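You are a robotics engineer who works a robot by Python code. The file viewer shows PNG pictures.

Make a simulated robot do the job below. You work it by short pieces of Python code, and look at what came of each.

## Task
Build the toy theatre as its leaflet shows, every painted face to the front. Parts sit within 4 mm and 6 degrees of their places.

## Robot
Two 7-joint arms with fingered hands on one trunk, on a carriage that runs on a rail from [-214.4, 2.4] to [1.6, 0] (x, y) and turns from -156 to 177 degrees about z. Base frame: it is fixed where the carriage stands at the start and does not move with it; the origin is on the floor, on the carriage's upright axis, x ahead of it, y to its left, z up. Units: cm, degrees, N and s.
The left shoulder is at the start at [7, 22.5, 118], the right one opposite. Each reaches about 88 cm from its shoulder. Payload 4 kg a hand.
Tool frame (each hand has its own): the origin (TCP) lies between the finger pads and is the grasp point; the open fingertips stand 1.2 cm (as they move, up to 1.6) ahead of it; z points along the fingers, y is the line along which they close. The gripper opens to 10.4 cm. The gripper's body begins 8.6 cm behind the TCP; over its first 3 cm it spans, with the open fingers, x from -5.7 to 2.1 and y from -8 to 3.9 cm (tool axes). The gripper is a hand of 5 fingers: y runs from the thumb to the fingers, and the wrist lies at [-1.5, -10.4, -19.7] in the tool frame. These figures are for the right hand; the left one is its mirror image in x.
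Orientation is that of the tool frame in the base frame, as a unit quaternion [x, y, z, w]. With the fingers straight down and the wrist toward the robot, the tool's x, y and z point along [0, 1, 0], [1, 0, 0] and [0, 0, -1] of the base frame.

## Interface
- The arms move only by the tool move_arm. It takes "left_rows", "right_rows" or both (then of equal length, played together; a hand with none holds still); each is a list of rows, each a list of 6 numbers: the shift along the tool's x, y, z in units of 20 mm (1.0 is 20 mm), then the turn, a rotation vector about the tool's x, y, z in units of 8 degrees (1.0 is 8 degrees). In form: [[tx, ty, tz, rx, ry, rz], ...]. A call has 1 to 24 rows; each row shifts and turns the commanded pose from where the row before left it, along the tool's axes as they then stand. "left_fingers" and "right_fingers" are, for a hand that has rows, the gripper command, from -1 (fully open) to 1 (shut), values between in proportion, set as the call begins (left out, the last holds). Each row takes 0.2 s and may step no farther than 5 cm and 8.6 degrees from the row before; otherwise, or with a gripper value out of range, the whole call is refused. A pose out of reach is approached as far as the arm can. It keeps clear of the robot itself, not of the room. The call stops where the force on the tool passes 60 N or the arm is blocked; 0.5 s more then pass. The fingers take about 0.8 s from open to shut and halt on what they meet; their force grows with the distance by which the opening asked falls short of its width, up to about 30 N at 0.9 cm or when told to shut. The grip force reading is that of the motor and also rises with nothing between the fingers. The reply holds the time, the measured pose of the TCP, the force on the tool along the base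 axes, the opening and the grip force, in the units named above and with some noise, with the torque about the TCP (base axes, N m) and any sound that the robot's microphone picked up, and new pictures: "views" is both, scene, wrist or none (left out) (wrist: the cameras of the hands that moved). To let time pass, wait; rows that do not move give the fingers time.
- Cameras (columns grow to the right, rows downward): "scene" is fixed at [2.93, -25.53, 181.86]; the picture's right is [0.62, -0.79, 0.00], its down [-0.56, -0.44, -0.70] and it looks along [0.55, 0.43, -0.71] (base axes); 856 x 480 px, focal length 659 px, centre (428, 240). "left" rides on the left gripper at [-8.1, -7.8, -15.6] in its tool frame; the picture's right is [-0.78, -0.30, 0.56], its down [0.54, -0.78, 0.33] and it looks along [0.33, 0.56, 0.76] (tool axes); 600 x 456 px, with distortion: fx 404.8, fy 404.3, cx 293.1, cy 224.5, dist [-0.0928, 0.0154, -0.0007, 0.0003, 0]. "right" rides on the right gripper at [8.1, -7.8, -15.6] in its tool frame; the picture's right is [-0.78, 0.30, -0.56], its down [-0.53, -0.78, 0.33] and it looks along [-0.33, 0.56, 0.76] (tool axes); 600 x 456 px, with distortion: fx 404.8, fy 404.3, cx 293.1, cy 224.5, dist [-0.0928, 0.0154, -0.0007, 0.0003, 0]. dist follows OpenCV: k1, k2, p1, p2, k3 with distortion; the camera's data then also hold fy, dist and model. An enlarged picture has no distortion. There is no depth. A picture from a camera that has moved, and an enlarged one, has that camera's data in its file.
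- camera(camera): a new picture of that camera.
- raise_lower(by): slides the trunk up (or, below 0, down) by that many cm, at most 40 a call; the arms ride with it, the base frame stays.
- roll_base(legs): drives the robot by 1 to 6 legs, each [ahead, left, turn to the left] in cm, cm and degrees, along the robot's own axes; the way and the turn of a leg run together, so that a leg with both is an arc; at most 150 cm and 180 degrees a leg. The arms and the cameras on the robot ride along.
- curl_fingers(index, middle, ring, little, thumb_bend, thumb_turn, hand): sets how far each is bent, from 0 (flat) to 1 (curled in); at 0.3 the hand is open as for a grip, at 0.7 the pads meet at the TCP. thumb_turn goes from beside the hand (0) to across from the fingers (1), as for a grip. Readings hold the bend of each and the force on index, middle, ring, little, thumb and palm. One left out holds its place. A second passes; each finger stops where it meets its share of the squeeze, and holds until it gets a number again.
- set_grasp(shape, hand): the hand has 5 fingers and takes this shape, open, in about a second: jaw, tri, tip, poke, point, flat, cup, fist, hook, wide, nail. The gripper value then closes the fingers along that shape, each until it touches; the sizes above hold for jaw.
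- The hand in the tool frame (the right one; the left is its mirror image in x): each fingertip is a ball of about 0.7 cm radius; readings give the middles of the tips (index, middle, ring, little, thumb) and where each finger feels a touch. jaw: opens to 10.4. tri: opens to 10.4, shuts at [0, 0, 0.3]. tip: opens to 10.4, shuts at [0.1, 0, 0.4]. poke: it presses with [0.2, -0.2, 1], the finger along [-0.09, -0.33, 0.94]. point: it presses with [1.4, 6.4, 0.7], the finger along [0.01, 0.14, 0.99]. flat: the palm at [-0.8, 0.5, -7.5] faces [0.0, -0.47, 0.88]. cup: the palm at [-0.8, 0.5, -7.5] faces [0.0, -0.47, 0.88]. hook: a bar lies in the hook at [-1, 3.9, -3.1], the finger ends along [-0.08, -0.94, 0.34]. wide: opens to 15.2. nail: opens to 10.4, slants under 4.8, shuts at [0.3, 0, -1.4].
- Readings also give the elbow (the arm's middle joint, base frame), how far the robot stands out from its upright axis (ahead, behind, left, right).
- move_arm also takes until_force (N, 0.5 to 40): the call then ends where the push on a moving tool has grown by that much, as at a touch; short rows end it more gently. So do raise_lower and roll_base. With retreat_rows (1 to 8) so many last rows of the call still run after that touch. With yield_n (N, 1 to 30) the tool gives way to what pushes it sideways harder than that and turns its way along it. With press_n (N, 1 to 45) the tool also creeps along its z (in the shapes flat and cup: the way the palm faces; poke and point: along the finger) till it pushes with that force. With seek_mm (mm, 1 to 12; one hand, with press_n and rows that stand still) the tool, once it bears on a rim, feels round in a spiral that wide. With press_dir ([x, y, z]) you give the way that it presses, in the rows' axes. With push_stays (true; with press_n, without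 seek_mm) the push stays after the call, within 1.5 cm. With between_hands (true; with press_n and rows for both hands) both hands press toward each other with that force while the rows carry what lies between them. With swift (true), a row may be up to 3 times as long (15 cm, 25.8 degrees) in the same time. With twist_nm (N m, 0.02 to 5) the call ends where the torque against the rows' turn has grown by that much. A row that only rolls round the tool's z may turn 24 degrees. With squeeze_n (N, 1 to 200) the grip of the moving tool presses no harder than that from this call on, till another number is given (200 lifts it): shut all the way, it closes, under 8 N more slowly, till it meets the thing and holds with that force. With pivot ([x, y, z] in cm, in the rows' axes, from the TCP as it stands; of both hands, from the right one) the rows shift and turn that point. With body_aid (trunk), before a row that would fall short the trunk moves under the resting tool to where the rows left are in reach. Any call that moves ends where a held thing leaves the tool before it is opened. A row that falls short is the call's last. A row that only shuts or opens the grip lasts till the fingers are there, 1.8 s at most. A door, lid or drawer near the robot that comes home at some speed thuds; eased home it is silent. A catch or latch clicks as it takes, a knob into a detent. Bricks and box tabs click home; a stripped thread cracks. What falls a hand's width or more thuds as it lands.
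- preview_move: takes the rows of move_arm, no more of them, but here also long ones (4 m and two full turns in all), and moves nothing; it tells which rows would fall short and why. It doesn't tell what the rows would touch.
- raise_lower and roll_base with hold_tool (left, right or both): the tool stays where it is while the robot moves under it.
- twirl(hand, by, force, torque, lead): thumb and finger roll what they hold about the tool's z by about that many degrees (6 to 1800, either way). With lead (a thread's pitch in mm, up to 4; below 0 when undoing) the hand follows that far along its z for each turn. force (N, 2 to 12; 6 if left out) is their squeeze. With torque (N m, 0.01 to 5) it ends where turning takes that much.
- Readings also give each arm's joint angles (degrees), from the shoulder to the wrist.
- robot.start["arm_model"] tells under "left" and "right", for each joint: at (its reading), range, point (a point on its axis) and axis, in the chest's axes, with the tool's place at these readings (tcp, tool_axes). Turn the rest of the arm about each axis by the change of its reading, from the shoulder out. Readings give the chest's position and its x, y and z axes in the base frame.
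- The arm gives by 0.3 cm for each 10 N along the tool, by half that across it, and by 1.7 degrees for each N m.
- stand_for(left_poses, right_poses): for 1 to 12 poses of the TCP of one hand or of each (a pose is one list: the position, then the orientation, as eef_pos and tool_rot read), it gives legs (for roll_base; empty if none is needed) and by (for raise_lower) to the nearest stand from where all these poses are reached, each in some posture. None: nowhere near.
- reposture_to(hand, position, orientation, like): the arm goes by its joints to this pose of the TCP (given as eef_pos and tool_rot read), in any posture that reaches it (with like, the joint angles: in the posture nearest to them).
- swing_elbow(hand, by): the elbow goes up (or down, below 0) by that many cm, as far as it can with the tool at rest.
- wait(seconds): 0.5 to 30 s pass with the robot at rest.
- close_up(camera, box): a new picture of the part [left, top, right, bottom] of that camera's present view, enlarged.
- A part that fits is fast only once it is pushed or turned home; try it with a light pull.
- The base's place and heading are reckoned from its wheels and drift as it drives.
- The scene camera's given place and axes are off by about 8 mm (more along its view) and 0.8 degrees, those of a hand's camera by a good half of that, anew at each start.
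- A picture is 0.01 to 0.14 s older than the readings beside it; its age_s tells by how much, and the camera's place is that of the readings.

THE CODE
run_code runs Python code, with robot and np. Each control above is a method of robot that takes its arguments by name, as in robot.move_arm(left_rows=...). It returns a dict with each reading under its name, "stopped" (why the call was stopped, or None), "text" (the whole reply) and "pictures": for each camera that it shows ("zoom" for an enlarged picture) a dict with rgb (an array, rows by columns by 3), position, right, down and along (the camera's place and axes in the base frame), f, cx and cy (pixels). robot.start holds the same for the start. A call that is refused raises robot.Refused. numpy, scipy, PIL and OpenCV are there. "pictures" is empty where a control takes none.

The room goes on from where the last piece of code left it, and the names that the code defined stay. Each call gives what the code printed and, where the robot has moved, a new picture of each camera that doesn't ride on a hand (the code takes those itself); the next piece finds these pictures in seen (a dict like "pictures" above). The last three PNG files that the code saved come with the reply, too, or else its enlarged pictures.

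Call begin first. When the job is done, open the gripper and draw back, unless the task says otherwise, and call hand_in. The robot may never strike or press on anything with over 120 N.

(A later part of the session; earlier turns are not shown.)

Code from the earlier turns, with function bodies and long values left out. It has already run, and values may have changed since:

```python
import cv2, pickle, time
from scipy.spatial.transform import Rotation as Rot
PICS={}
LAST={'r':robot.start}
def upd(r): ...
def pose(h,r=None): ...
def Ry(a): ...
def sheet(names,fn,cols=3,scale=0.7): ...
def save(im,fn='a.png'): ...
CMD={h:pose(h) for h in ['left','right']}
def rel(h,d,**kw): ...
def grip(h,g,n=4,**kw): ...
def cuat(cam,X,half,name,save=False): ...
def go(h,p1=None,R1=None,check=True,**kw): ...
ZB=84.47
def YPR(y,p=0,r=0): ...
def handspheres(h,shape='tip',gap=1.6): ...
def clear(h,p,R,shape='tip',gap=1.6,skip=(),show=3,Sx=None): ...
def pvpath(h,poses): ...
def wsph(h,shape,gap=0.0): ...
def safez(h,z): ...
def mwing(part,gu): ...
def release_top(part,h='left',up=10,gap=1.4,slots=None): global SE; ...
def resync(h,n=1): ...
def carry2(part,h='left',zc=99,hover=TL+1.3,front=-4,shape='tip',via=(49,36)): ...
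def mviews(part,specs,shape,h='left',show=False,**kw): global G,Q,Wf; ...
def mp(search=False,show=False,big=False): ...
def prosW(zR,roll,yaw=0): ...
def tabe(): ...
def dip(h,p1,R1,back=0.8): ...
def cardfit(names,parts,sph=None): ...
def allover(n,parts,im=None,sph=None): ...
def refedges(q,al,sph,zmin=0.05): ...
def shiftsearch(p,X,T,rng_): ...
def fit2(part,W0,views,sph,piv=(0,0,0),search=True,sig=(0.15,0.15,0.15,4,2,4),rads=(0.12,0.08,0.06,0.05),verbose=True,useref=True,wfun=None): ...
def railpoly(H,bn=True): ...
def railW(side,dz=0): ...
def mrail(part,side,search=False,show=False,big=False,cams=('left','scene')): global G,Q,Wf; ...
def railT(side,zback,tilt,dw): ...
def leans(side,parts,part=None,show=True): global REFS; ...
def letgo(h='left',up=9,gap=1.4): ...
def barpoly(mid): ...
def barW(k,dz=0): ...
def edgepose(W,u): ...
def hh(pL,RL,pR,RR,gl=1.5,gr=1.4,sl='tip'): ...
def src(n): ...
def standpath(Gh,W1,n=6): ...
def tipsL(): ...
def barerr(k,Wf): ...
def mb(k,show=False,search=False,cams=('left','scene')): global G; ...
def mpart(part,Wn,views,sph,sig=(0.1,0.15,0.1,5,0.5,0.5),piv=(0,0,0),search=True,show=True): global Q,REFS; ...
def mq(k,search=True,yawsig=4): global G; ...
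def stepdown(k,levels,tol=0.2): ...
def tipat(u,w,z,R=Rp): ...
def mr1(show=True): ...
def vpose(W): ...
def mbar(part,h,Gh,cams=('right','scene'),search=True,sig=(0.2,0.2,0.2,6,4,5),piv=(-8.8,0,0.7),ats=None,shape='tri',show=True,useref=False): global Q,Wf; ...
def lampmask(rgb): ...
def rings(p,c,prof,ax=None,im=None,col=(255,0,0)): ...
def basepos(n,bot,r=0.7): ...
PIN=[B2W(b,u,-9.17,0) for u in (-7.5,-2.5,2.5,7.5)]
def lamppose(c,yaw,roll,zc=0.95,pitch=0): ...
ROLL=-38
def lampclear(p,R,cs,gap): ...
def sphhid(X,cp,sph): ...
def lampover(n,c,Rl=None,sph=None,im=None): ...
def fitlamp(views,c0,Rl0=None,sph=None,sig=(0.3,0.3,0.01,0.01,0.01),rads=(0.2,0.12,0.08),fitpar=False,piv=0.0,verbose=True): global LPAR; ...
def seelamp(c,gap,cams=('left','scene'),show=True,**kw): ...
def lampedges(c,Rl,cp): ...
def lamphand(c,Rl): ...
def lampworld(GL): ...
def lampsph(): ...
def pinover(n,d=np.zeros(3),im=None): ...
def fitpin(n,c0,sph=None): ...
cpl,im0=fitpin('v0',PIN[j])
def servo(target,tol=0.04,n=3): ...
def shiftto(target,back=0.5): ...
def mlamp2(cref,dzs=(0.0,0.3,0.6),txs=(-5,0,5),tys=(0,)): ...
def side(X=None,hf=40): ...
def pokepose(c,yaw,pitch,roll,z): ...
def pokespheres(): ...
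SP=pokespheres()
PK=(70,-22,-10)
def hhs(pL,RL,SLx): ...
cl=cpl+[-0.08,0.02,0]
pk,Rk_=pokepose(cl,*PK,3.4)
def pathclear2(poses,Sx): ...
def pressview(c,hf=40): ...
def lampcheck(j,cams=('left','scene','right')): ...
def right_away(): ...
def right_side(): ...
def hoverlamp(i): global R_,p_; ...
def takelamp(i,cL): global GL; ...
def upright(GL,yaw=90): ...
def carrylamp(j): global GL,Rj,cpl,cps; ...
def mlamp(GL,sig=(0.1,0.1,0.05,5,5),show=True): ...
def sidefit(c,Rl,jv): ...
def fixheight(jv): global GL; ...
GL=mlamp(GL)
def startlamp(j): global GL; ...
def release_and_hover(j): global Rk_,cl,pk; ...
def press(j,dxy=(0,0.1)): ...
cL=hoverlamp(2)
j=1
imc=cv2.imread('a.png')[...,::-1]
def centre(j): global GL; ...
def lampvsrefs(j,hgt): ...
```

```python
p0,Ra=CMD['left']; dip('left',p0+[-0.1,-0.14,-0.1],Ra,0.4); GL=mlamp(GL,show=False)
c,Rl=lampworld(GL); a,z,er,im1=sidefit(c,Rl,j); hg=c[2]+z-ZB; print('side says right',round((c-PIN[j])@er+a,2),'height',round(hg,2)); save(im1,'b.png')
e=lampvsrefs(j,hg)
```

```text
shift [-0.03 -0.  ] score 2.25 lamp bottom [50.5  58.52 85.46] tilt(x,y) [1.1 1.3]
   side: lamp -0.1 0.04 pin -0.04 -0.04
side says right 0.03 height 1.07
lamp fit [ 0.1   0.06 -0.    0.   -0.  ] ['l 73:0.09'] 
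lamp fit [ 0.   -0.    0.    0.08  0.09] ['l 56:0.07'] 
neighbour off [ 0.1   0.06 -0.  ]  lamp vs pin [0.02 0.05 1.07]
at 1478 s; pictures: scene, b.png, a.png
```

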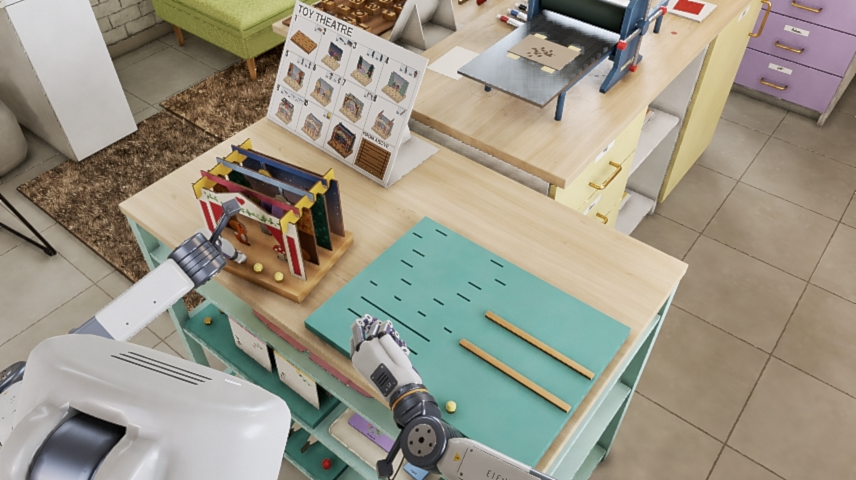

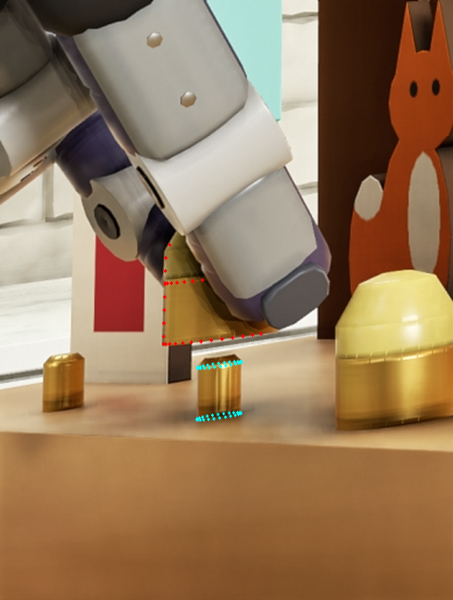

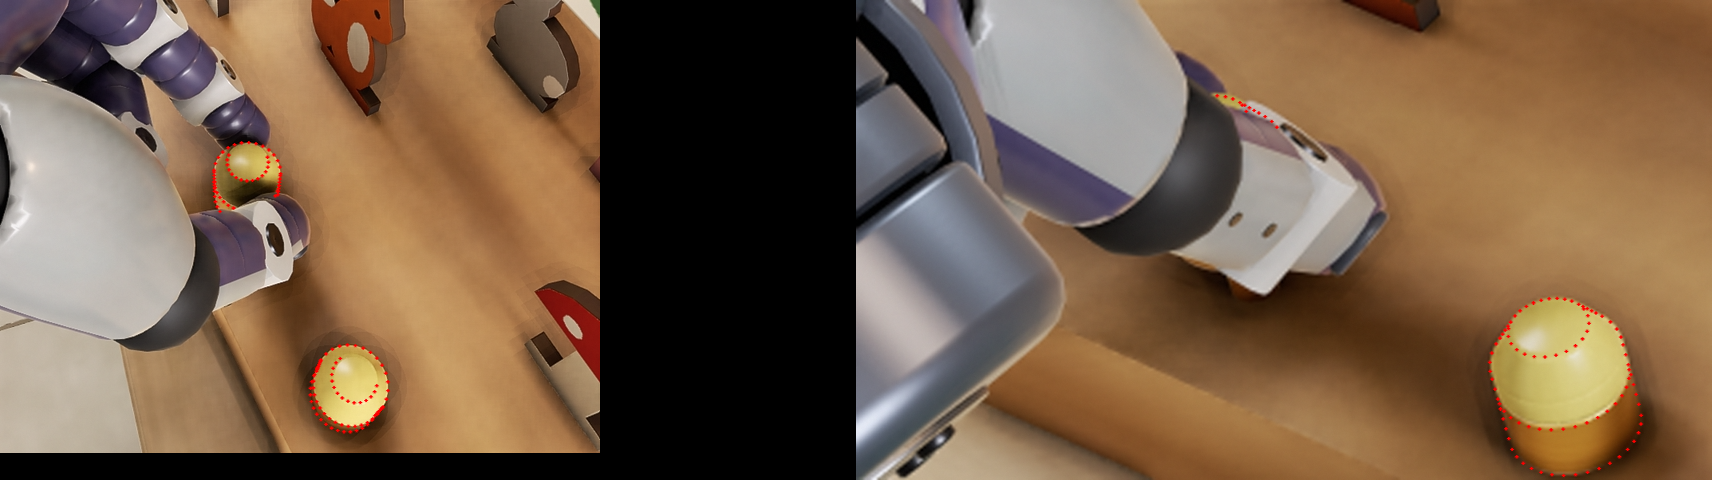

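```python
startlamp(j)
```

```text
[50.5  58.42 86.38] [0.5, 0.8, 0.8] [2.8, 0.0, 0.0, 0.0, 2.2, 0.1]
[50.43 58.46 86.3 ] [0.2, 0.9, 1.5] [2.8, 0.0, 0.1, 0.0, 2.3, 0.1]
[50.38 58.57 86.11] [0.4, 1.0, 4.0] [4.0, 0.0, 0.1, 0.0, 3.6, 0.0]
   shift [ 0.12 -0.09] score 2.36 lamp bottom [50.43 58.49 85.01] tilt(x,y) [ 3.  -2.9]
   side: lamp -0.1 0.08 pin -0.04 -0.1
left says [-0.11 -0.02  0.54]  side says right -0.03 height 0.72
at 1482 s; pictures: scene, b.png, a.png
```

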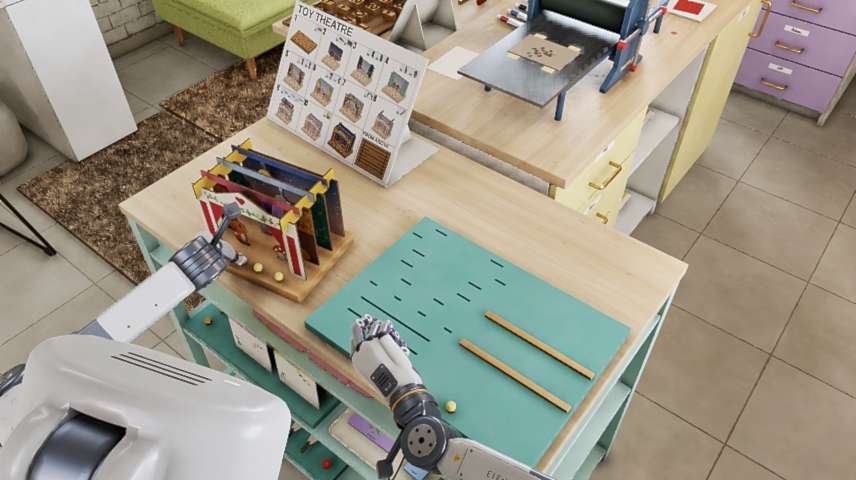

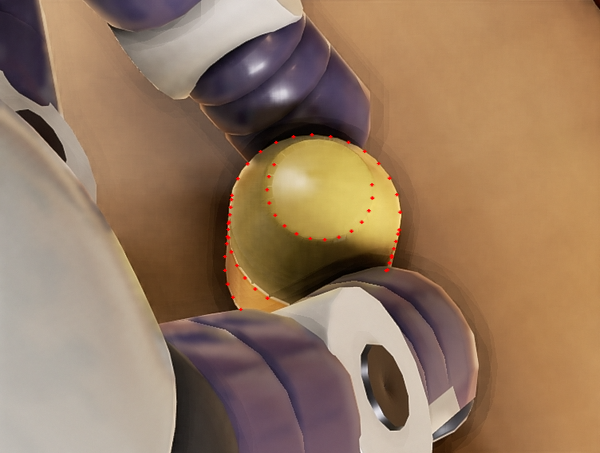

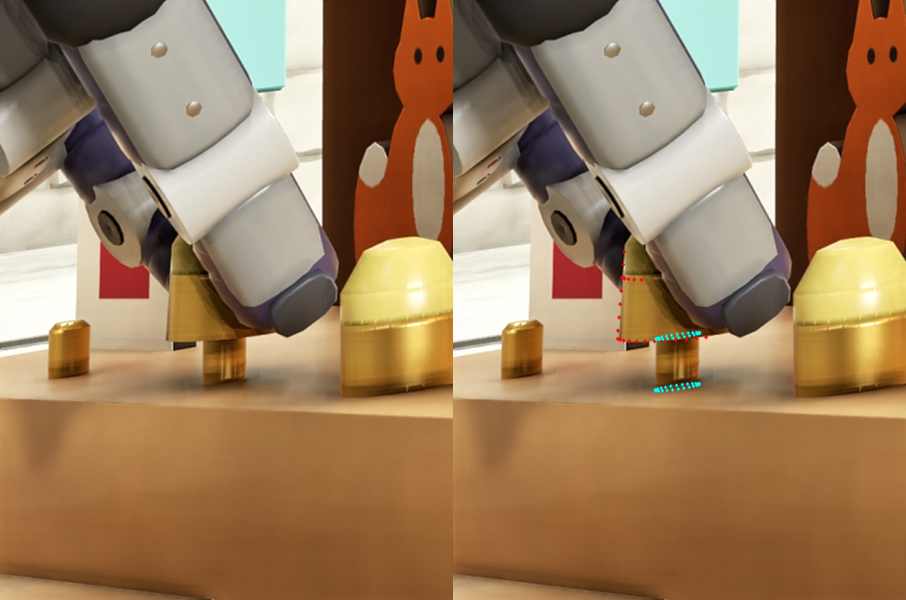

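```python
_rh=release_and_hover
def release_and_hover(j,extra=0.0,dxy=(0,0)):
    global cl,pk,Rk_
    if extra: rel('left',[0,0,-extra],step=0.1,verbose=False); upd(robot.wait(seconds=0.5)); print(LAST['r']['left_contact_force'])
    rel('left',[dxy[0],dxy[1],0.15],step=0.1,verbose=False)
    grip('left',2.7,6); im0=side(PIN[j]+[0,0,1.5])
    r=rel('left',[0,0,3.0],step=0.5,until_force=2); assert not r['stopped']
    rel('left',[-3.5,-0.5,2],step=1,verbose=False)
    upd(robot.set_grasp(shape='poke',hand='left'))
    cl=PIN[j]+[0.12,0.05,0]; pk,Rk_=pokepose(cl,*PK,3.3); w1=(pk+[-2.5,-0.5,1.5],Rk_)
    print(pvpath('left',[w1,(pk,Rk_),(pk+[0,0,-2],Rk_)]),pathclear2([w1,(pk,Rk_),(pk+[0,0,-1.6],Rk_)],SP))
    go('left',*w1,step=1,astep=4,verbose=False); resync('left'); r=go('left',pk,Rk_,step=0.5,until_force=2); resync('left')
    ims=pressview(cl); p,R=pose('left'); sphP=np.c_[R.apply(SP[:,:3])+p,SP[:,3]]
    c_,R_l=fitlamp(['vleft'],cl+[0,0,0.7],sph=sphP,sig=(0.15,0.15,0.05,2,2)); print('lamp',c_-cl,'tip',p+R.apply(LAST['r']['left_fingertips'][0])-c_)
    sheet([im0]+ims,'a.png',3,1); return c_
c_=release_and_hover(j,0,(-0.05,0.05))
```

```text
left p=[50.36 58.46 89.06] ypr=[ 89.77   1.49 -35.39] F=[0.7 0.  0.7] gap=2.71 gf=0.0 J=[-8, 55, 13, 107, 16, -76, 110] stop=None
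every row is in reach ((1.71, 'rail2', [-8.3, -8.6, -16.6]), 17.2)
left p=[50.11 58.14 88.57] ypr=[ 69.85 -22.04  -9.7 ] F=[ 0.1 -0.2  0.1] gap=0.0 gf=0.1 J=[0, 64, -9, 108, 4, -82, 95] stop=None
lamp fit [-0.07 -0.19 -0.06  1.32  0.98] ['l 72:0.10'] 
lamp [-0.07 -0.19  0.64] tip [-0.08 -0.07  3.19]
at 1494 s; pictures: scene, a.png
```

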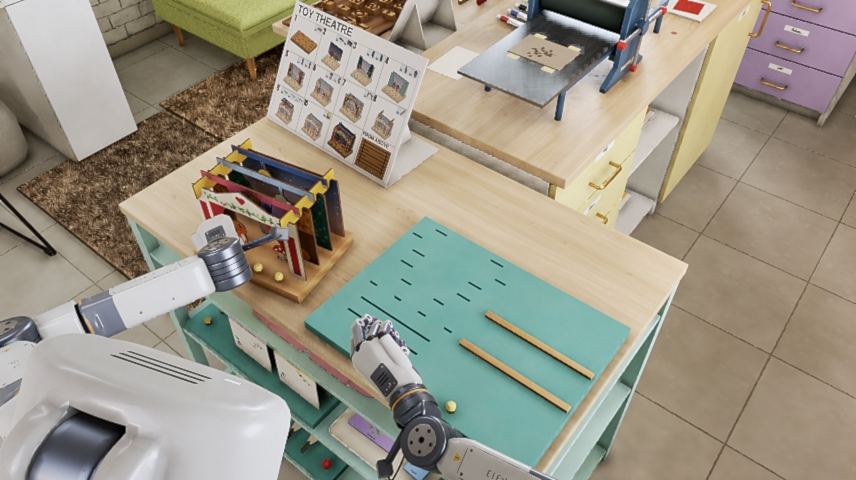

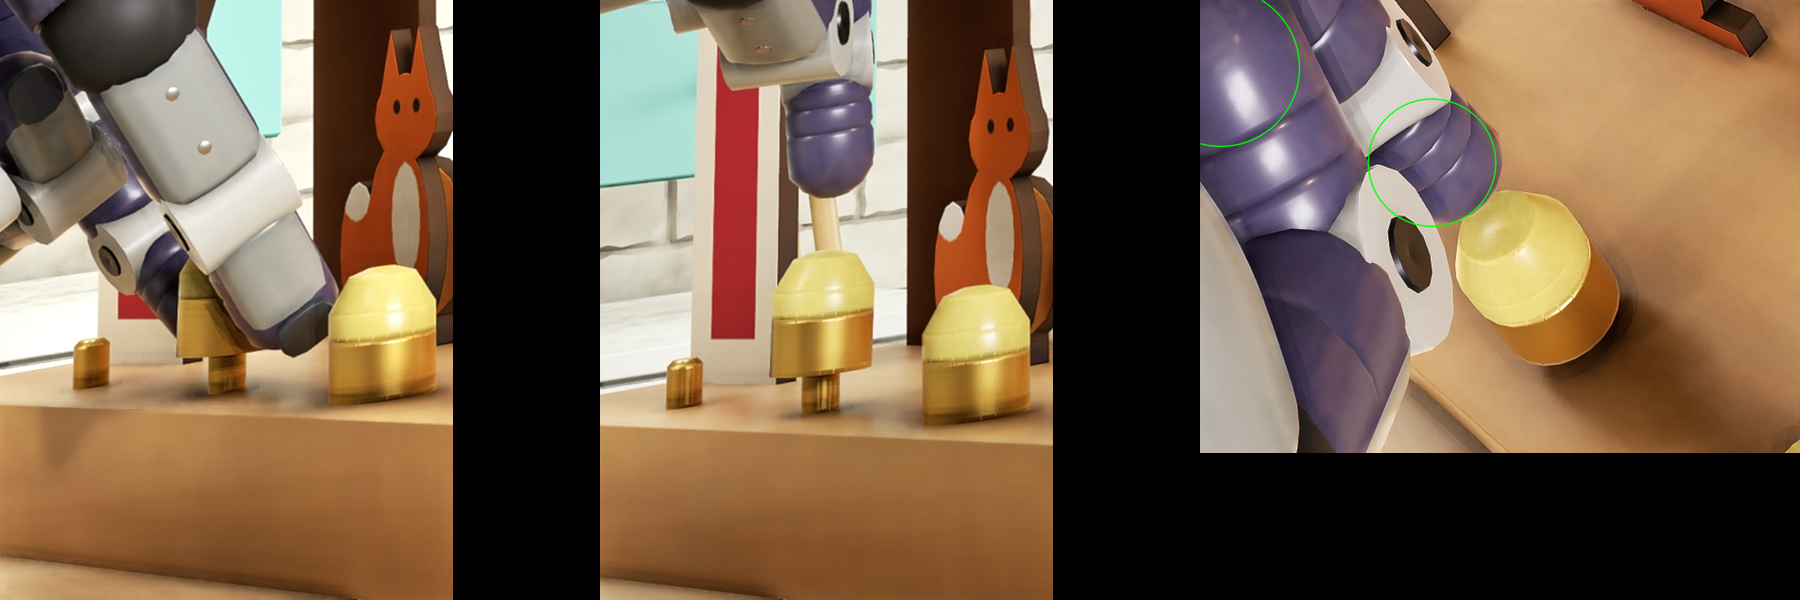

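```python
press(j,(0.03,-0.1))
```

```text
left p=[50.28 57.96 87.76] ypr=[ 69.77 -21.97  -9.93] F=[ 0.   0.5 -0.8] gap=0.0 gf=0.0 J=[0, 63, -9, 107, 3, -81, 96] stop=stopped in row 11 (left hand): the force on the tool changed by as much as was asked; the commanded pose now lies on the row's line, as far along as the tool got
touch [ 0.21 -0.24  2.49] [0.1, -0.9, 0.9]
OFF by 0.86 0.6 [-0.0012, -0.0017, 1.0]]
heard: snap
left p=[50.06 57.77 87.07] ypr=[ 69.97 -22.48 -10.24] F=[ 0.7 -1.6 11.2] gap=0.0 gf=0.1 J=[0, 62, -10, 106, 1, -80, 96] stop=None
['heard: snap']
touch [-0.15 -0.02  1.83]
OFF by 0.92 0.7 001, 1.0]]
left p=[50.12 58.   87.78] ypr=[ 69.86 -21.84  -9.86] F=[-0.2 -0.4 -0.2] gap=0.0 gf=0.0 J=[0, 63, -9, 107, 3, -82, 95] stop=None
at 1503 s; pictures: scene, a.png
```

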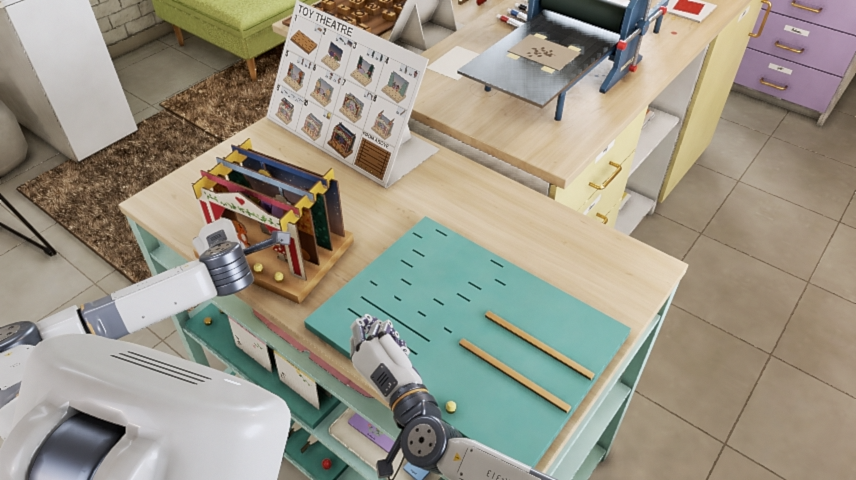

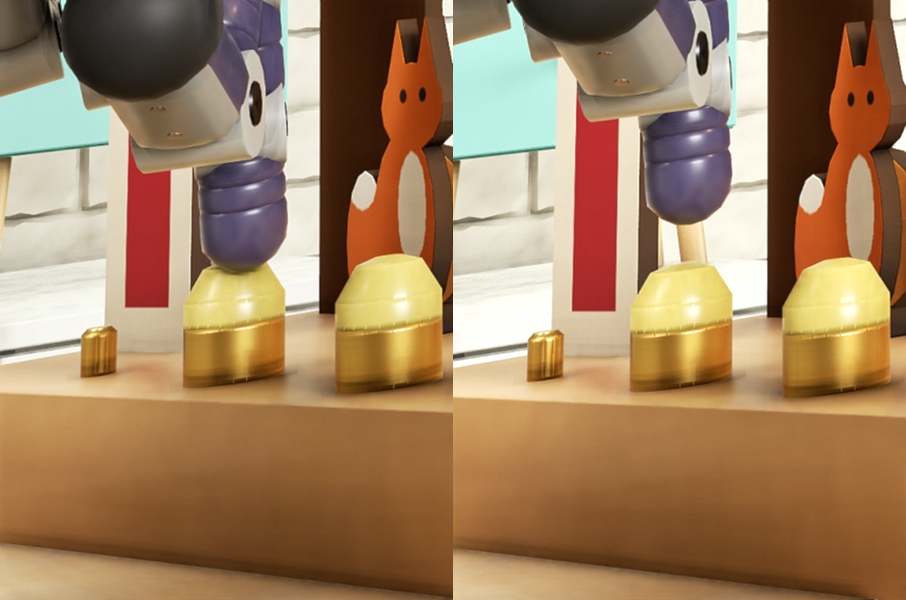

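```python
rel('left',[0,0,1.5],step=0.5,verbose=False); rel('left',[-4.5,-0.5,2.0],step=1,verbose=False); resync('left')
print(pathclear2([(np.array([48,38,94.]),YPR(60,0,ROLL))],SP))
assert pathclear2([(np.array([48,38,94.]),YPR(60,0,ROLL))],SP)[0][0]>1.5
right_away()
cL=hoverlamp(3)
```

```text
((4.88, 'rail2', [-0.8, 2.7, -3.4]), 12.3)
resync right [-0.13 -0.18  0.05] 0.39
every row is in reach ((4.3, 'rail2', [-0.7, 3.9, -3.4]), 21.1)
resync left [-0.18  0.04  0.08] 0.57
resync left [ 0.06 -0.13 -0.18] 0.23
left p=[49.72  5.97 86.09] ypr=[ 34.92   0.15 -37.84] F=[ 0.7 -0.7  0.3] gap=3.01 gf=0.1 J=[18, 26, -47, 125, -6, -82, 102] stop=None
lamp fit [ 0.03 -0.02  0.   -0.   -0.  ] ['l 72:0.12'] 
left tip gap 3.01 bend [0.58, 0.93, 0.95, 0.96, 0.58, 1.0] tips [[0.06, 2.13, 0.43], [0.94, -0.39, -4.69], [2.55, -0.67, -5.53], [3.73, -0.73, -6.17], [0.07, -2.2, 0.21]] ff [0.0, 0.0, 0.0, 0.0, 0.1, 0.0] gf 0.1
at 1526 s; pictures: scene, a.png
```

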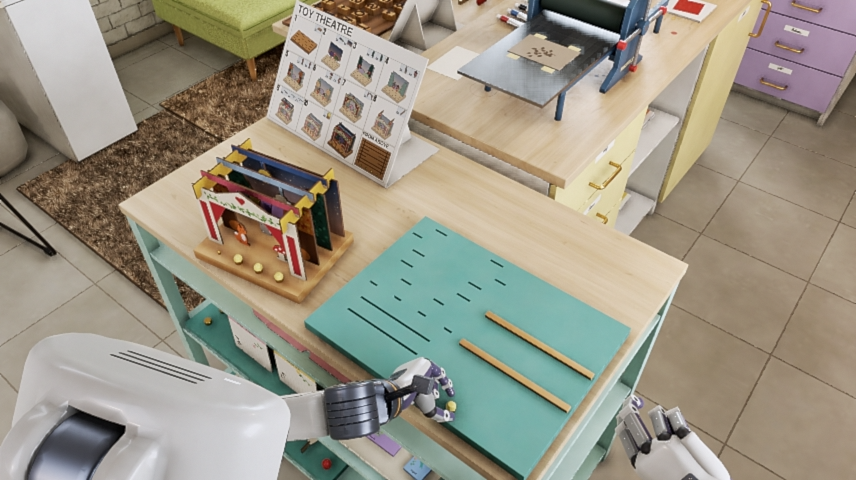

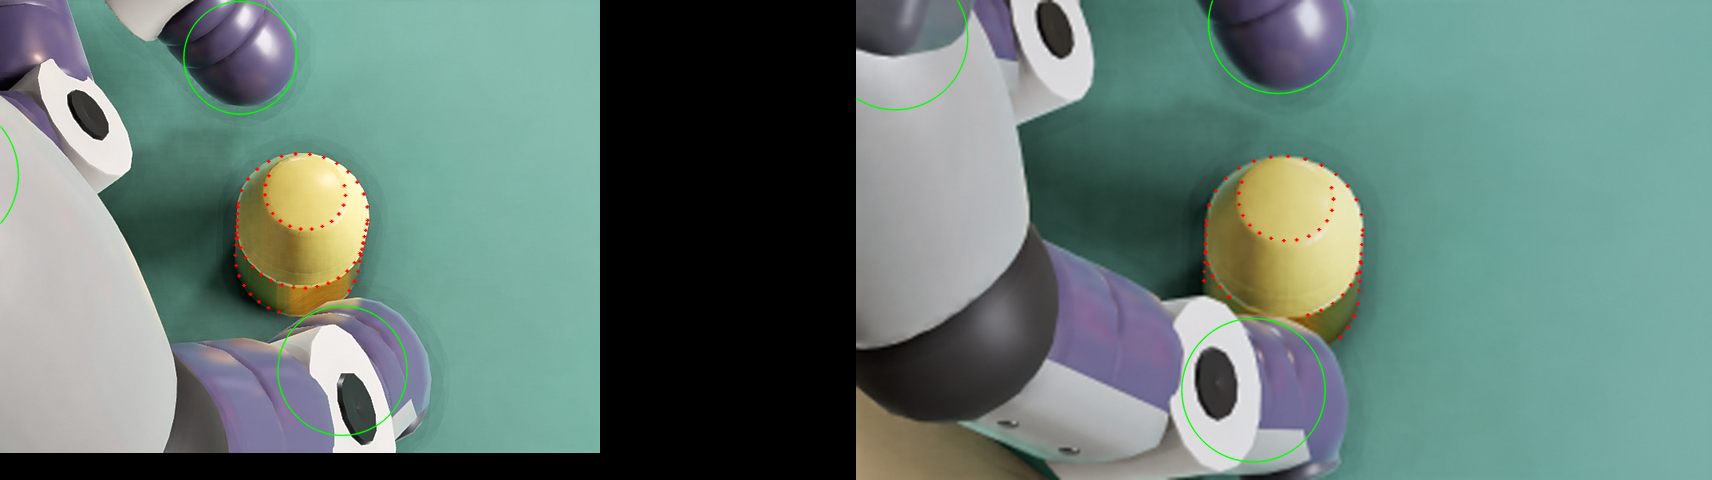

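```python
takelamp(3,cL)
for yw in (90,95,100):
    Rj=upright(GL,yw); pj=PIN[0]-Rj.apply(GL[0]); print(yw,clear('left',pj+[0,0,0.6],Rj,'tip',2.8,show=2),clear('left',pj+[0,0,3.6],Rj,'tip',2.8,show=1),lampclear(pj+[0,0,0.6],Rj,PIN[1:2],2.8))
```

```text
left p=[49.92  6.01 85.56] ypr=[ 34.92   0.15 -37.84] F=[-0.7 -0.2 -0.4] gap=3.01 gf=0.2 J=[17, 26, -47, 124, -7, -81, 102] stop=None
[0.0, 0.1, 0.0, 0.0, 0.0, 0.0]
left tip gap 1.38 bend [0.67, 0.98, 1.0, 1.0, 0.63, 1.0] tips [[-0.04, 1.12, 0.41], [0.92, -0.42, -5.5], [2.53, -0.59, -6.15], [3.73, -0.67, -6.89], [0.01, -1.61, 0.25]] ff [4.0, 0.0, 0.0, 0.0, 4.0, 0.0] gf 4.0
left tip gap 1.16 bend [0.66, 0.98, 1.0, 1.0, 0.64, 1.0] tips [[-0.04, 1.12, 0.41], [0.92, -0.42, -5.5], [2.53, -0.59, -6.15], [3.73, -0.67, -6.89], [-0.07, -1.58, 0.29]] ff [3.5, 0.0, 0.1, 0.1, 3.5, 0.0] gf 3.9
[[-0.08, 0.66, 0.37], None, None, None, [-0.05, -1.0, 0.36]]
   shift [ 0.12 -0.27] score 2.12 lamp bottom [50.14  5.45 86.55] tilt(x,y) [-1.5  2.2]
90 ([(1.44, 'pros', [0.0, 2.1, 0.4]), (4.44, 'fox', [0.0, -2.2, 0.3])], 85.52) ([(1.44, 'pros', [0.0, 2.1, 0.4])], 88.52) [1.58]
95 ([(1.64, 'pros', [0.0, 2.1, 0.4]), (4.27, 'fox', [0.0, -2.2, 0.3])], 85.52) ([(1.64, 'pros', [0.0, 2.1, 0.4])], 88.52) [1.43]
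100 ([(1.84, 'pros', [0.0, 2.1, 0.4]), (4.11, 'fox', [0.0, -2.2, 0.3])], 85.52) ([(1.84, 'pros', [0.0, 2.1, 0.4])], 88.52) [1.3]
at 1532 s; pictures: scene, b.png
```

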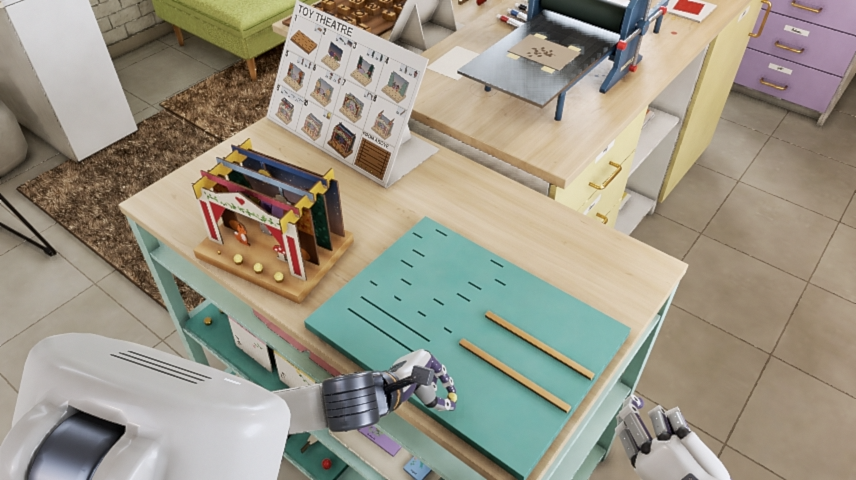

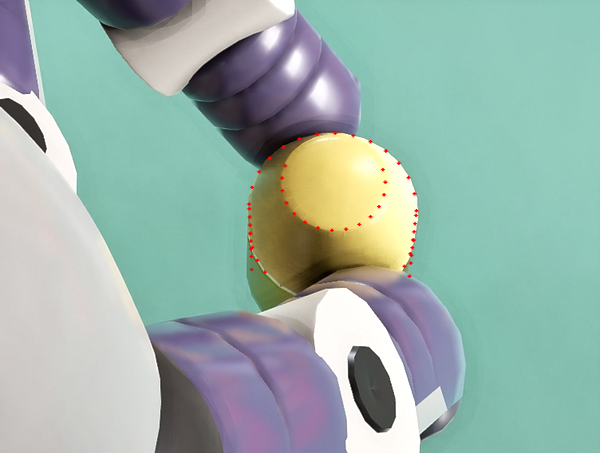

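```python
j=0; Rj=upright(GL,92); cpl=PIN[j]+[0.1,0.03,0]; cps=PIN[j]; pj=cpl-Rj.apply(GL[0])
w0=(CMD['left'][0]+[0,0,4],CMD['left'][1]); w1=(np.array([49.5,40,92.]),Rj); w2=(pj+[-1.2,0,5],Rj); w3=(pj+[0,0,1.6],Rj)
Sx=handspheres('left','tip',1.6); t=pvpath('left',[w0,w1,w2,w3,(pj,Rj)]); pc=pathclear2([w0,w1,w2,w3,(pj,Rj)],Sx); print(t,pc)
assert pc[0][0]>1.2 and 'every row' in t
for w in [w0,w1,w2]: go('left',*w,step=1.3,astep=4,verbose=False)
resync('left'); right_side(); r=go('left',*w3,step=0.5,until_force=2.5); resync('left')
GL=mlamp(GL,show=False); im0=fixheight(j); GL=mlamp(GL,show=False)
c,Rl=lampworld(GL); a,z,er,im1=sidefit(c,Rl,j); hg=c[2]+z-ZB; print('side says right',round((c-PIN[j])@er+a,2),'height',round(hg,2)); save(im1,'b.png')
e=lampvsrefs(j,hg)
```

```text
every row is in reach ((1.5, 'pros', [0.0, 1.5, 0.4]), 21.0)
resync right [-0.11 -0.02 -0.17] 0.18
left p=[48.82 63.6  87.71] ypr=[ 92.04   0.4  -35.02] F=[ 0.1 -0.5 -0.8] gap=1.15 gf=4.3 J=[-10, 52, 19, 101, 15, -71, 104] stop=None
resync left [-0.22  0.08  0.1 ] 0.24
   shift [-0.12  0.09] score 1.92 lamp bottom [49.2  63.55 86.16] tilt(x,y) [ 3.1 -1.9]
   side: lamp 0.04 0.32 pin 0.1 -0.02
   shift [-0.   -0.03] score 1.79 lamp bottom [49.15 63.37 86.48] tilt(x,y) [ 2.3 -0.4]
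   side: lamp 0.06 0.0 pin 0.1 0.02
side says right -0.4 height 1.99
lamp fit [ 0.06  0.03 -0.    0.    0.  ] ['l 74:0.12'] 
lamp fit [ 0.01 -0.   -0.    0.02 -0.3 ] ['l 54:0.12'] 
neighbour off [ 0.06  0.03 -0.  ]  lamp vs pin [-0.4   0.03  1.99]
at 1552 s; pictures: scene, b.png, a.png
```

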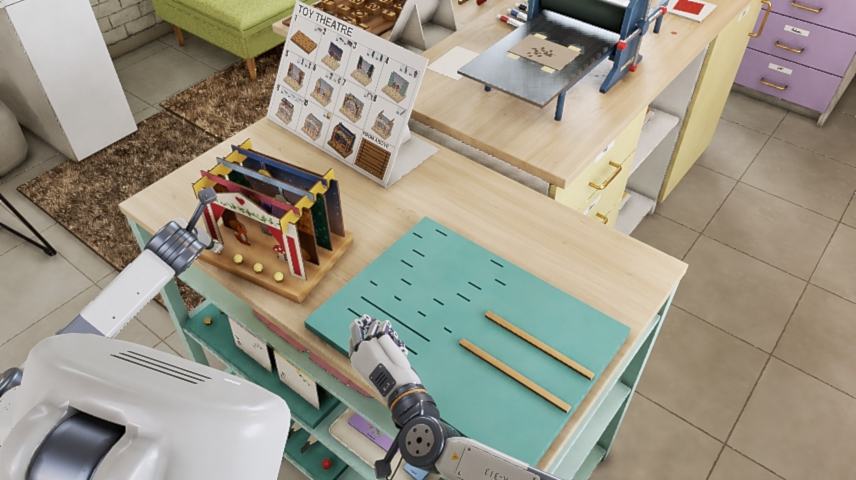

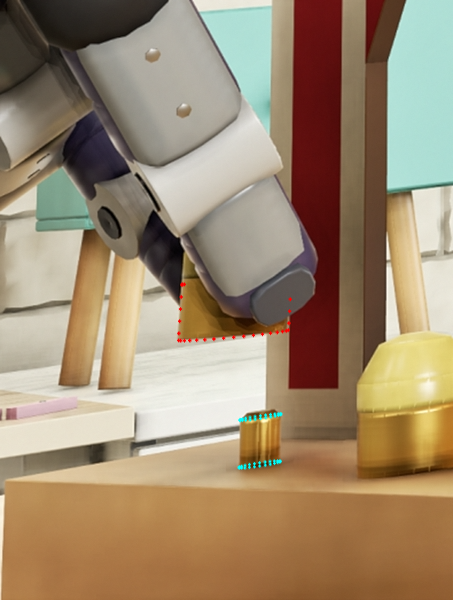

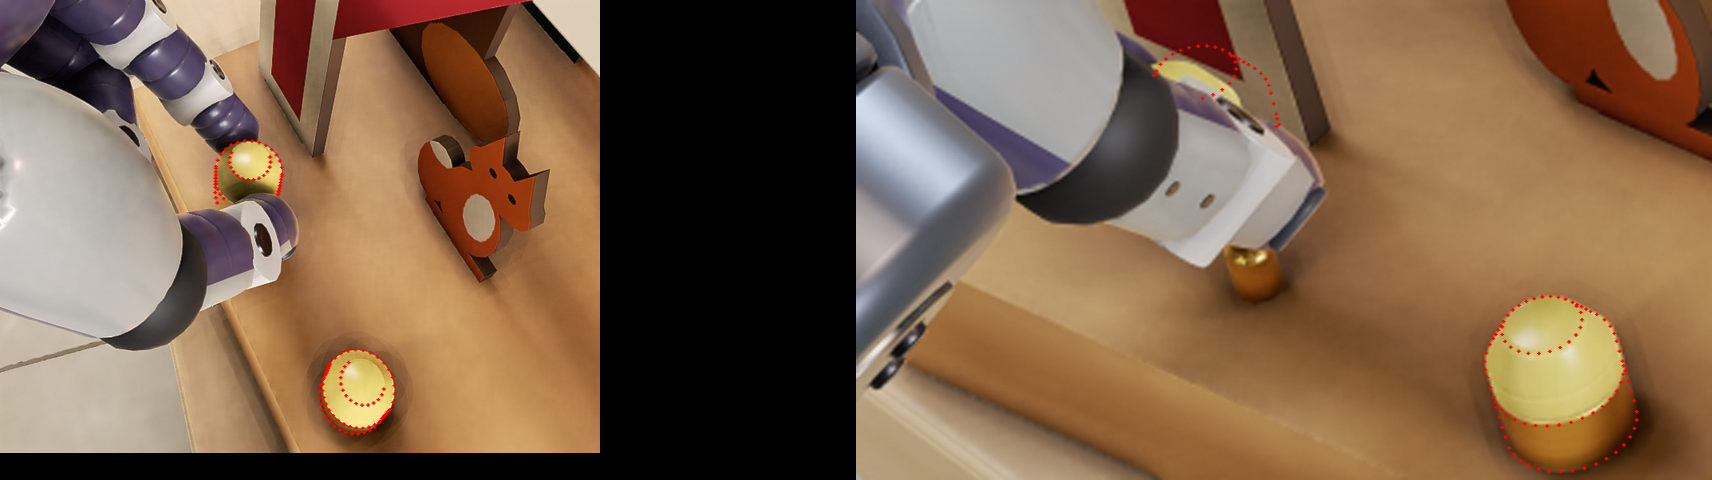

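```python
def adjust(j,e,hg,to=1.08,Rq=None):
    global GL
    p0,Ra=CMD['left']; c,Rl=lampworld(GL); Rq=Rot.identity() if Rq is None else Rq
    p1=c+Rq.apply(p0-c)+[-e[0],-e[1],to-hg]; dip('left',p1,Rq*Ra,0.45); GL=mlamp(GL,show=False)
    c,Rl=lampworld(GL); a,z,er,im1=sidefit(c,Rl,j); hg=c[2]+z-ZB; print('side says right',round((c-PIN[j])@er+a,2),'height',round(hg,2)); save(im1,'b.png')
    return lampvsrefs(j,hg),hg
e,hg=adjust(j,e,hg,1.12,Ry(-2))
```

```text
shift [0.03 0.18] score 2.37 lamp bottom [49.59 63.5  85.54] tilt(x,y) [ 0.8 -0.6]
   side: lamp 0.1 0.02 pin 0.1 -0.02
side says right 0.03 height 1.11
lamp fit [ 0.05  0.11 -0.    0.    0.  ] ['l 72:0.08'] 
lamp fit [ 0.   -0.    0.   -0.06  0.05] ['l 56:0.06'] 
neighbour off [ 0.05  0.11 -0.  ]  lamp vs pin [0.02 0.05 1.11]
at 1555 s; pictures: scene, b.png, a.png
```

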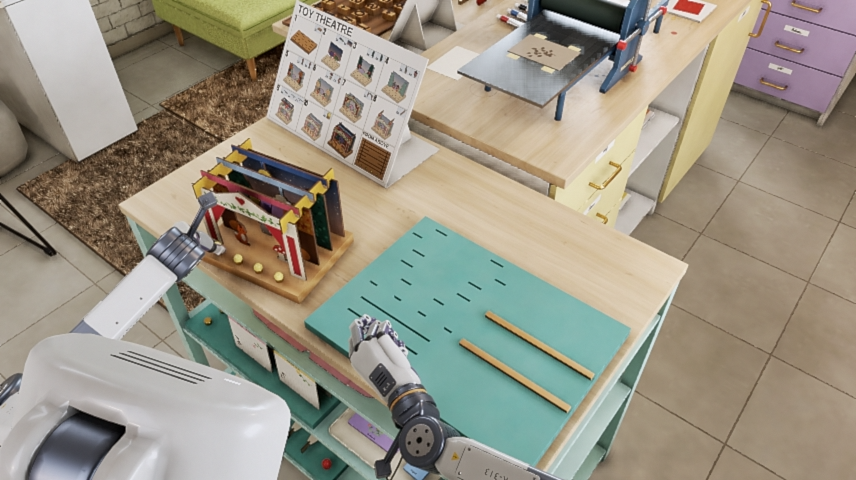

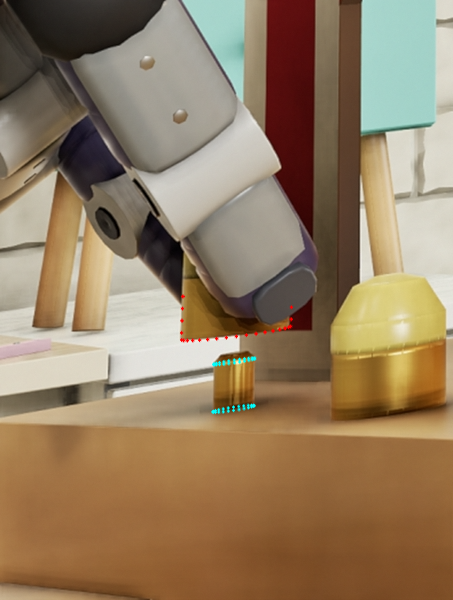

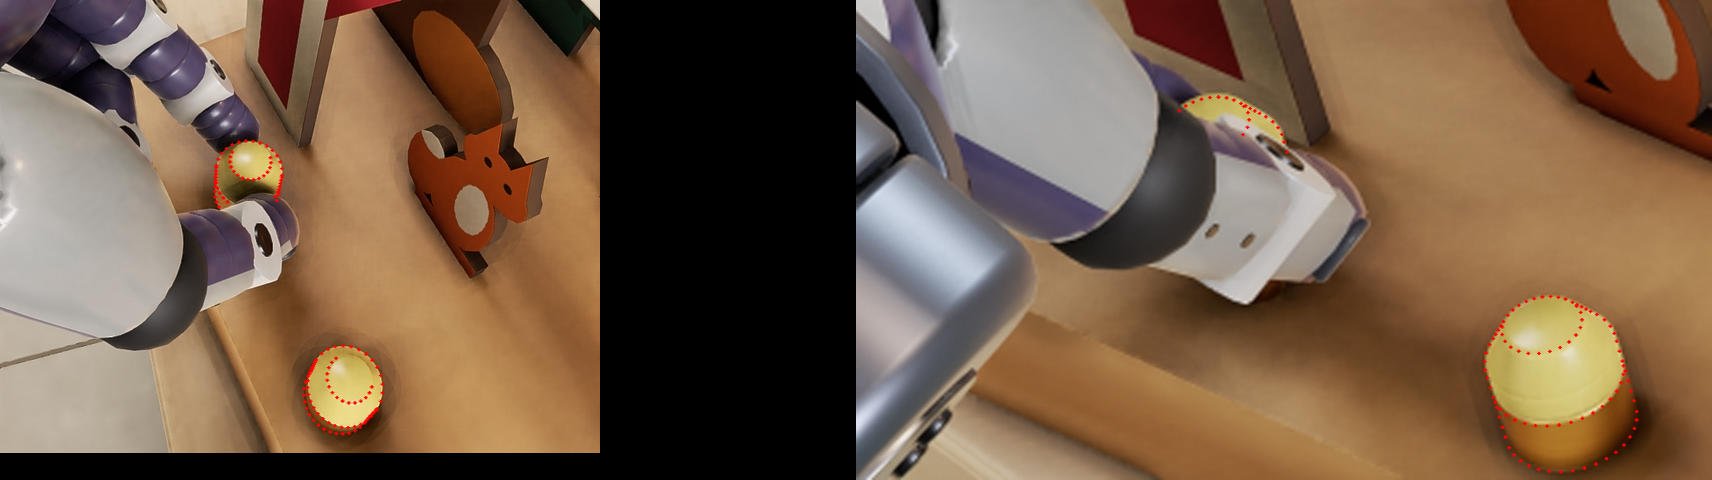

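```python
startlamp(j)
for pk_ in [(70,-22,-10),(70,-25,-15),(75,-23,-15)]:
    print(pk_,[clear('left',*pokepose(PIN[0]+[0.12,0.05,0],*pk_,z),Sx=SP,show=2)[0] for z in (3.3,1.6)])
```

```text
[49.37 63.51 86.61] [-0.3, 0.4, -0.2] [3.9, 0.0, 0.1, 0.1, 3.8, 0.0]
[49.21 63.51 86.31] [0.0, 0.6, 3.2] [4.4, 0.0, 0.0, 0.1, 4.1, 0.0]
   shift [-0.15 -0.12] score 2.21 lamp bottom [49.45 63.32 85.1 ] tilt(x,y) [ 0.1 -0.7]
   side: lamp 0.16 0.06 pin 0.08 -0.06
left says [-0.17 -0.02  0.63]  side says right 0.02 height 0.75
(70, -22, -10) [[(0.98, 'pros', [-0.6, 2.4, -2.6]), (1.22, 'rail2', [-8.3, -8.6, -16.6])], [(1.0, 'pros', [-0.4, 1.7, -0.9]), (1.13, 'rail2', [-8.3, -8.6, -16.6])]]
(70, -25, -15) [[(1.13, 'pros', [-0.4, 1.7, -0.9]), (2.4, 'rail1', [-1.0, 3.1, -6.6])], [(1.13, 'pros', [-0.4, 1.7, -0.9]), (2.81, 'rail2', [-8.3, -8.6, -16.6])]]
(75, -23, -15) [[(1.15, 'pros', [-0.4, 1.7, -0.9]), (1.49, 'rail2', [-8.3, -8.6, -16.6])], [(1.16, 'pros', [-0.4, 1.7, -0.9]), (1.39, 'rail2', [-8.3, -8.6, -16.6])]]
at 1558 s; pictures: scene, b.png, a.png
```

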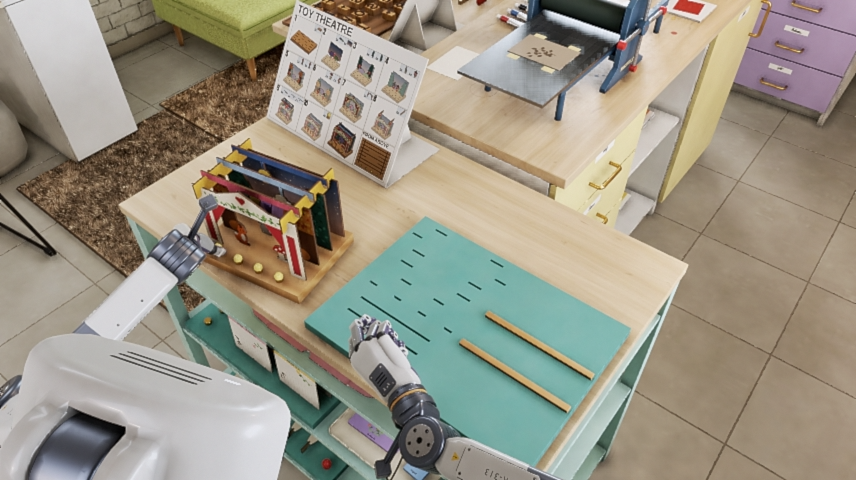

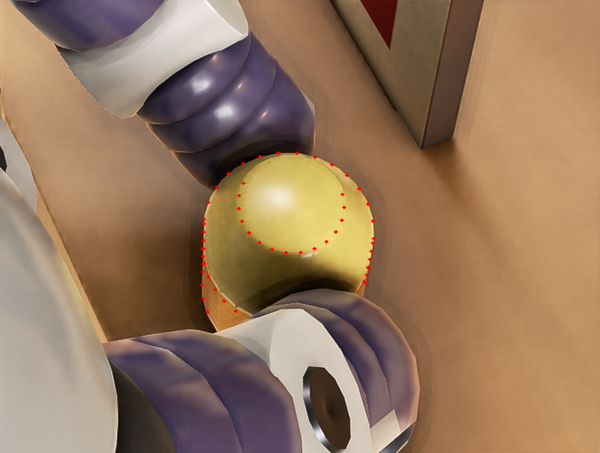

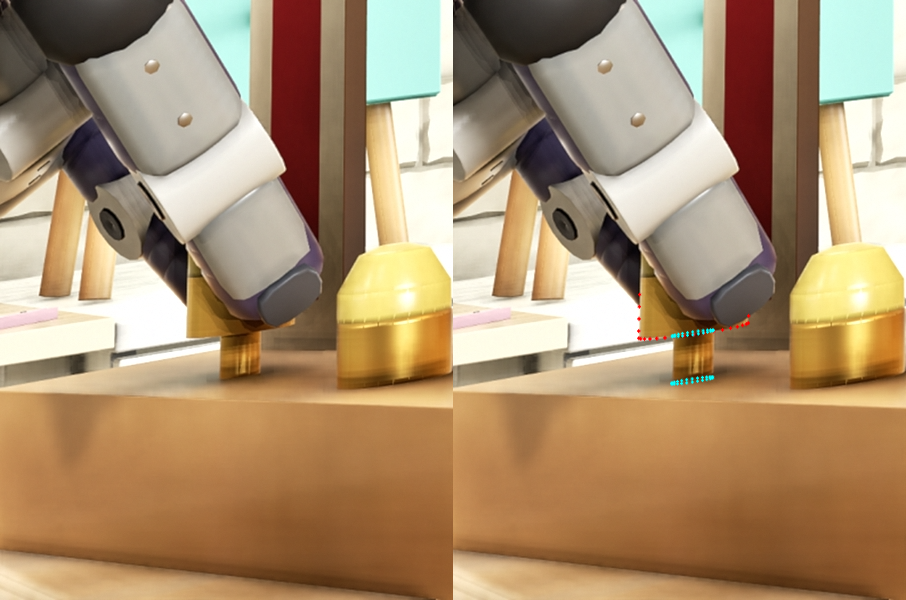

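```python
PK=(68,-24,-14); print([clear('left',*pokepose(PIN[0]+[0.12,0.05,0],*PK,z),Sx=SP,show=3)[0] for z in (3.3,1.6)])
c_=release_and_hover(j,0.08)
```

```text
[[(1.07, 'pros', [-0.4, 1.7, -0.9]), (2.24, 'rail1', [-1.0, 3.1, -6.6]), (3.04, 'rail2', [-8.3, -8.6, -16.6])], [(1.07, 'pros', [-0.4, 1.7, -0.9]), (2.77, 'rail1', [-1.2, 3.2, -8.2]), (3.01, 'rail2', [-8.3, -8.6, -16.6])]]
[0.4, -0.4, 2.6]
left p=[49.3  63.56 89.24] ypr=[ 91.99   0.54 -36.72] F=[-0.1 -1.  -0.7] gap=2.75 gf=0.1 J=[-10, 52, 20, 102, 16, -72, 104] stop=None
every row is in reach ((1.07, 'pros', [-0.4, 1.7, -0.9]), 21.8)
left p=[49.46 63.02 88.32] ypr=[ 67.85 -23.76 -13.84] F=[-0.3  0.1  0.4] gap=0.0 gf=0.0 J=[-13, 62, 7, 104, 2, -67, 92] stop=None
resync left [ 0.25 -0.08 -0.2 ] 0.29
lamp fit [-0.08 -0.13 -0.04 -0.56  3.39] ['l 57:0.12'] 
lamp [-0.08 -0.13  0.66] tip [ 0.21 -0.24  2.96]
at 1571 s; pictures: scene, a.png
```

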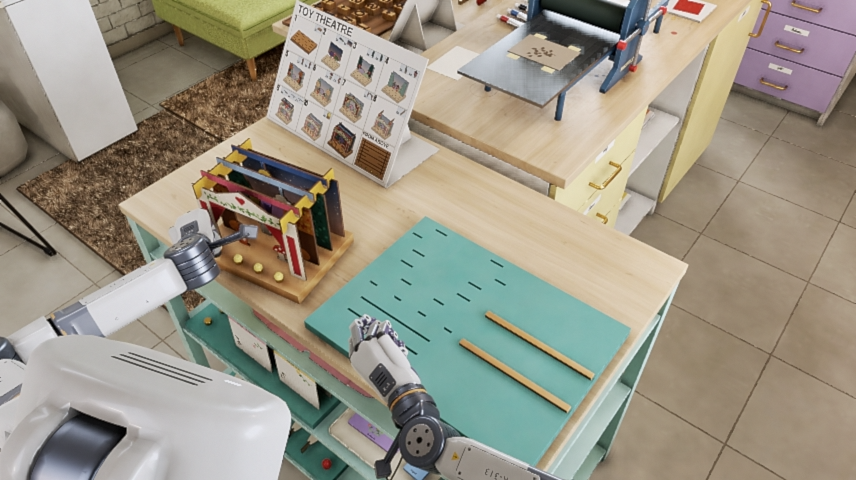

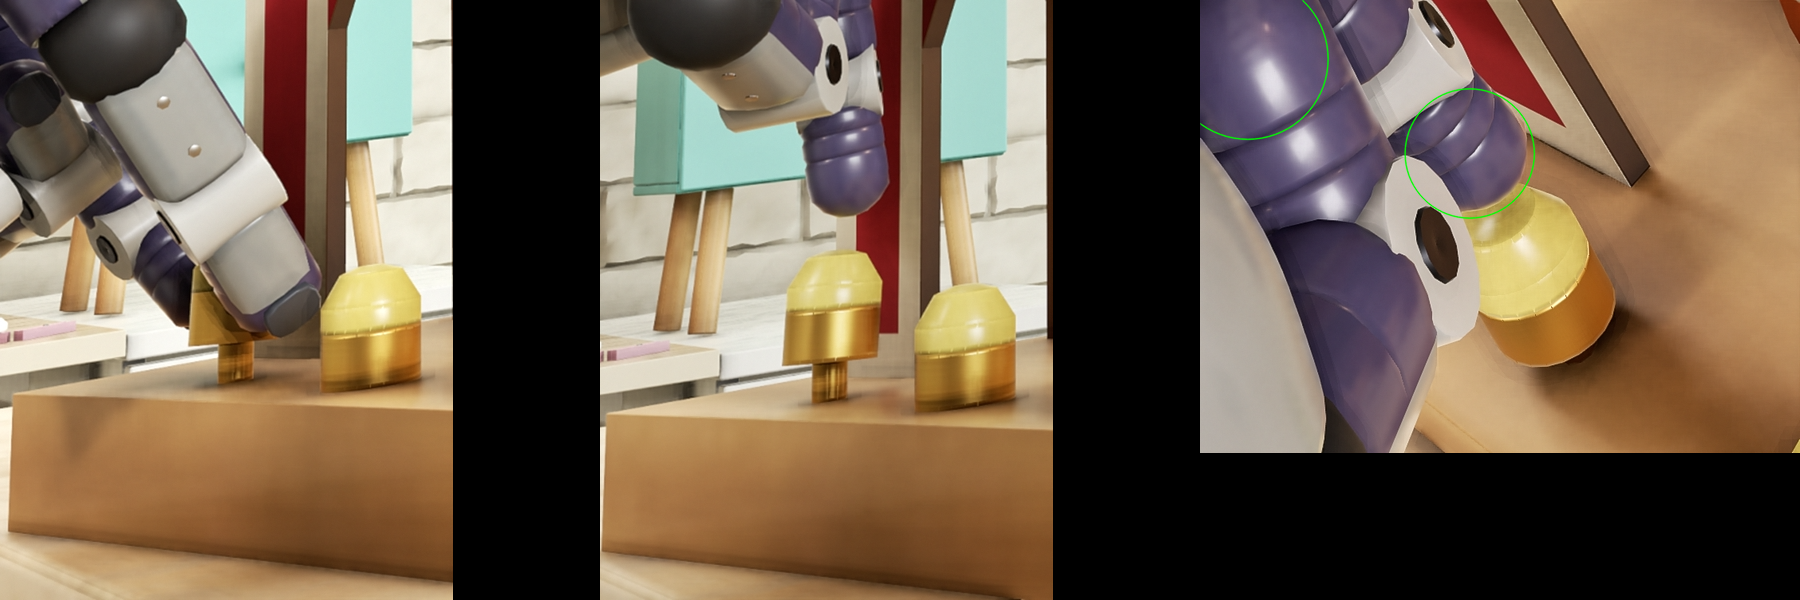

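```python
rel('left',[-0.28,0.03,0],step=0.2,verbose=False); save(side(PIN[j]+[0,0,1.8]),'b.png')
press(j,(0,0.001))
```

```text
left p=[49.14 63.06 87.68] ypr=[ 67.85 -23.76 -13.84] F=[-0.6 -1.2  0.2] gap=0.0 gf=0.0 J=[-14, 62, 7, 104, 2, -67, 93] stop=stopped in row 9 (left hand): the force on the tool changed by as much as was asked; the commanded pose now lies on the row's line, as far along as the tool got
touch [-0.02 -0.13  2.36] [0.1, 0.4, 0.4]
OFF by 1.17 1.1 4, -0.0016, 1.0]]
left p=[49.2  63.15 87.34] ypr=[ 67.86 -24.8  -14.16] F=[ 0.1  1.7 13.6] gap=0.0 gf=0.0 J=[-14, 61, 6, 103, 0, -65, 94] stop=None
[]
touch [0.11 0.32 2.14]
OFF by 1.11 0.9 0]]
left p=[49.27 63.16 87.83] ypr=[ 67.87 -23.91 -13.95] F=[ 0.2 -1.2  0.2] gap=0.0 gf=0.1 J=[-14, 62, 7, 104, 1, -67, 92] stop=None
at 1580 s; pictures: scene, b.png, a.png
```

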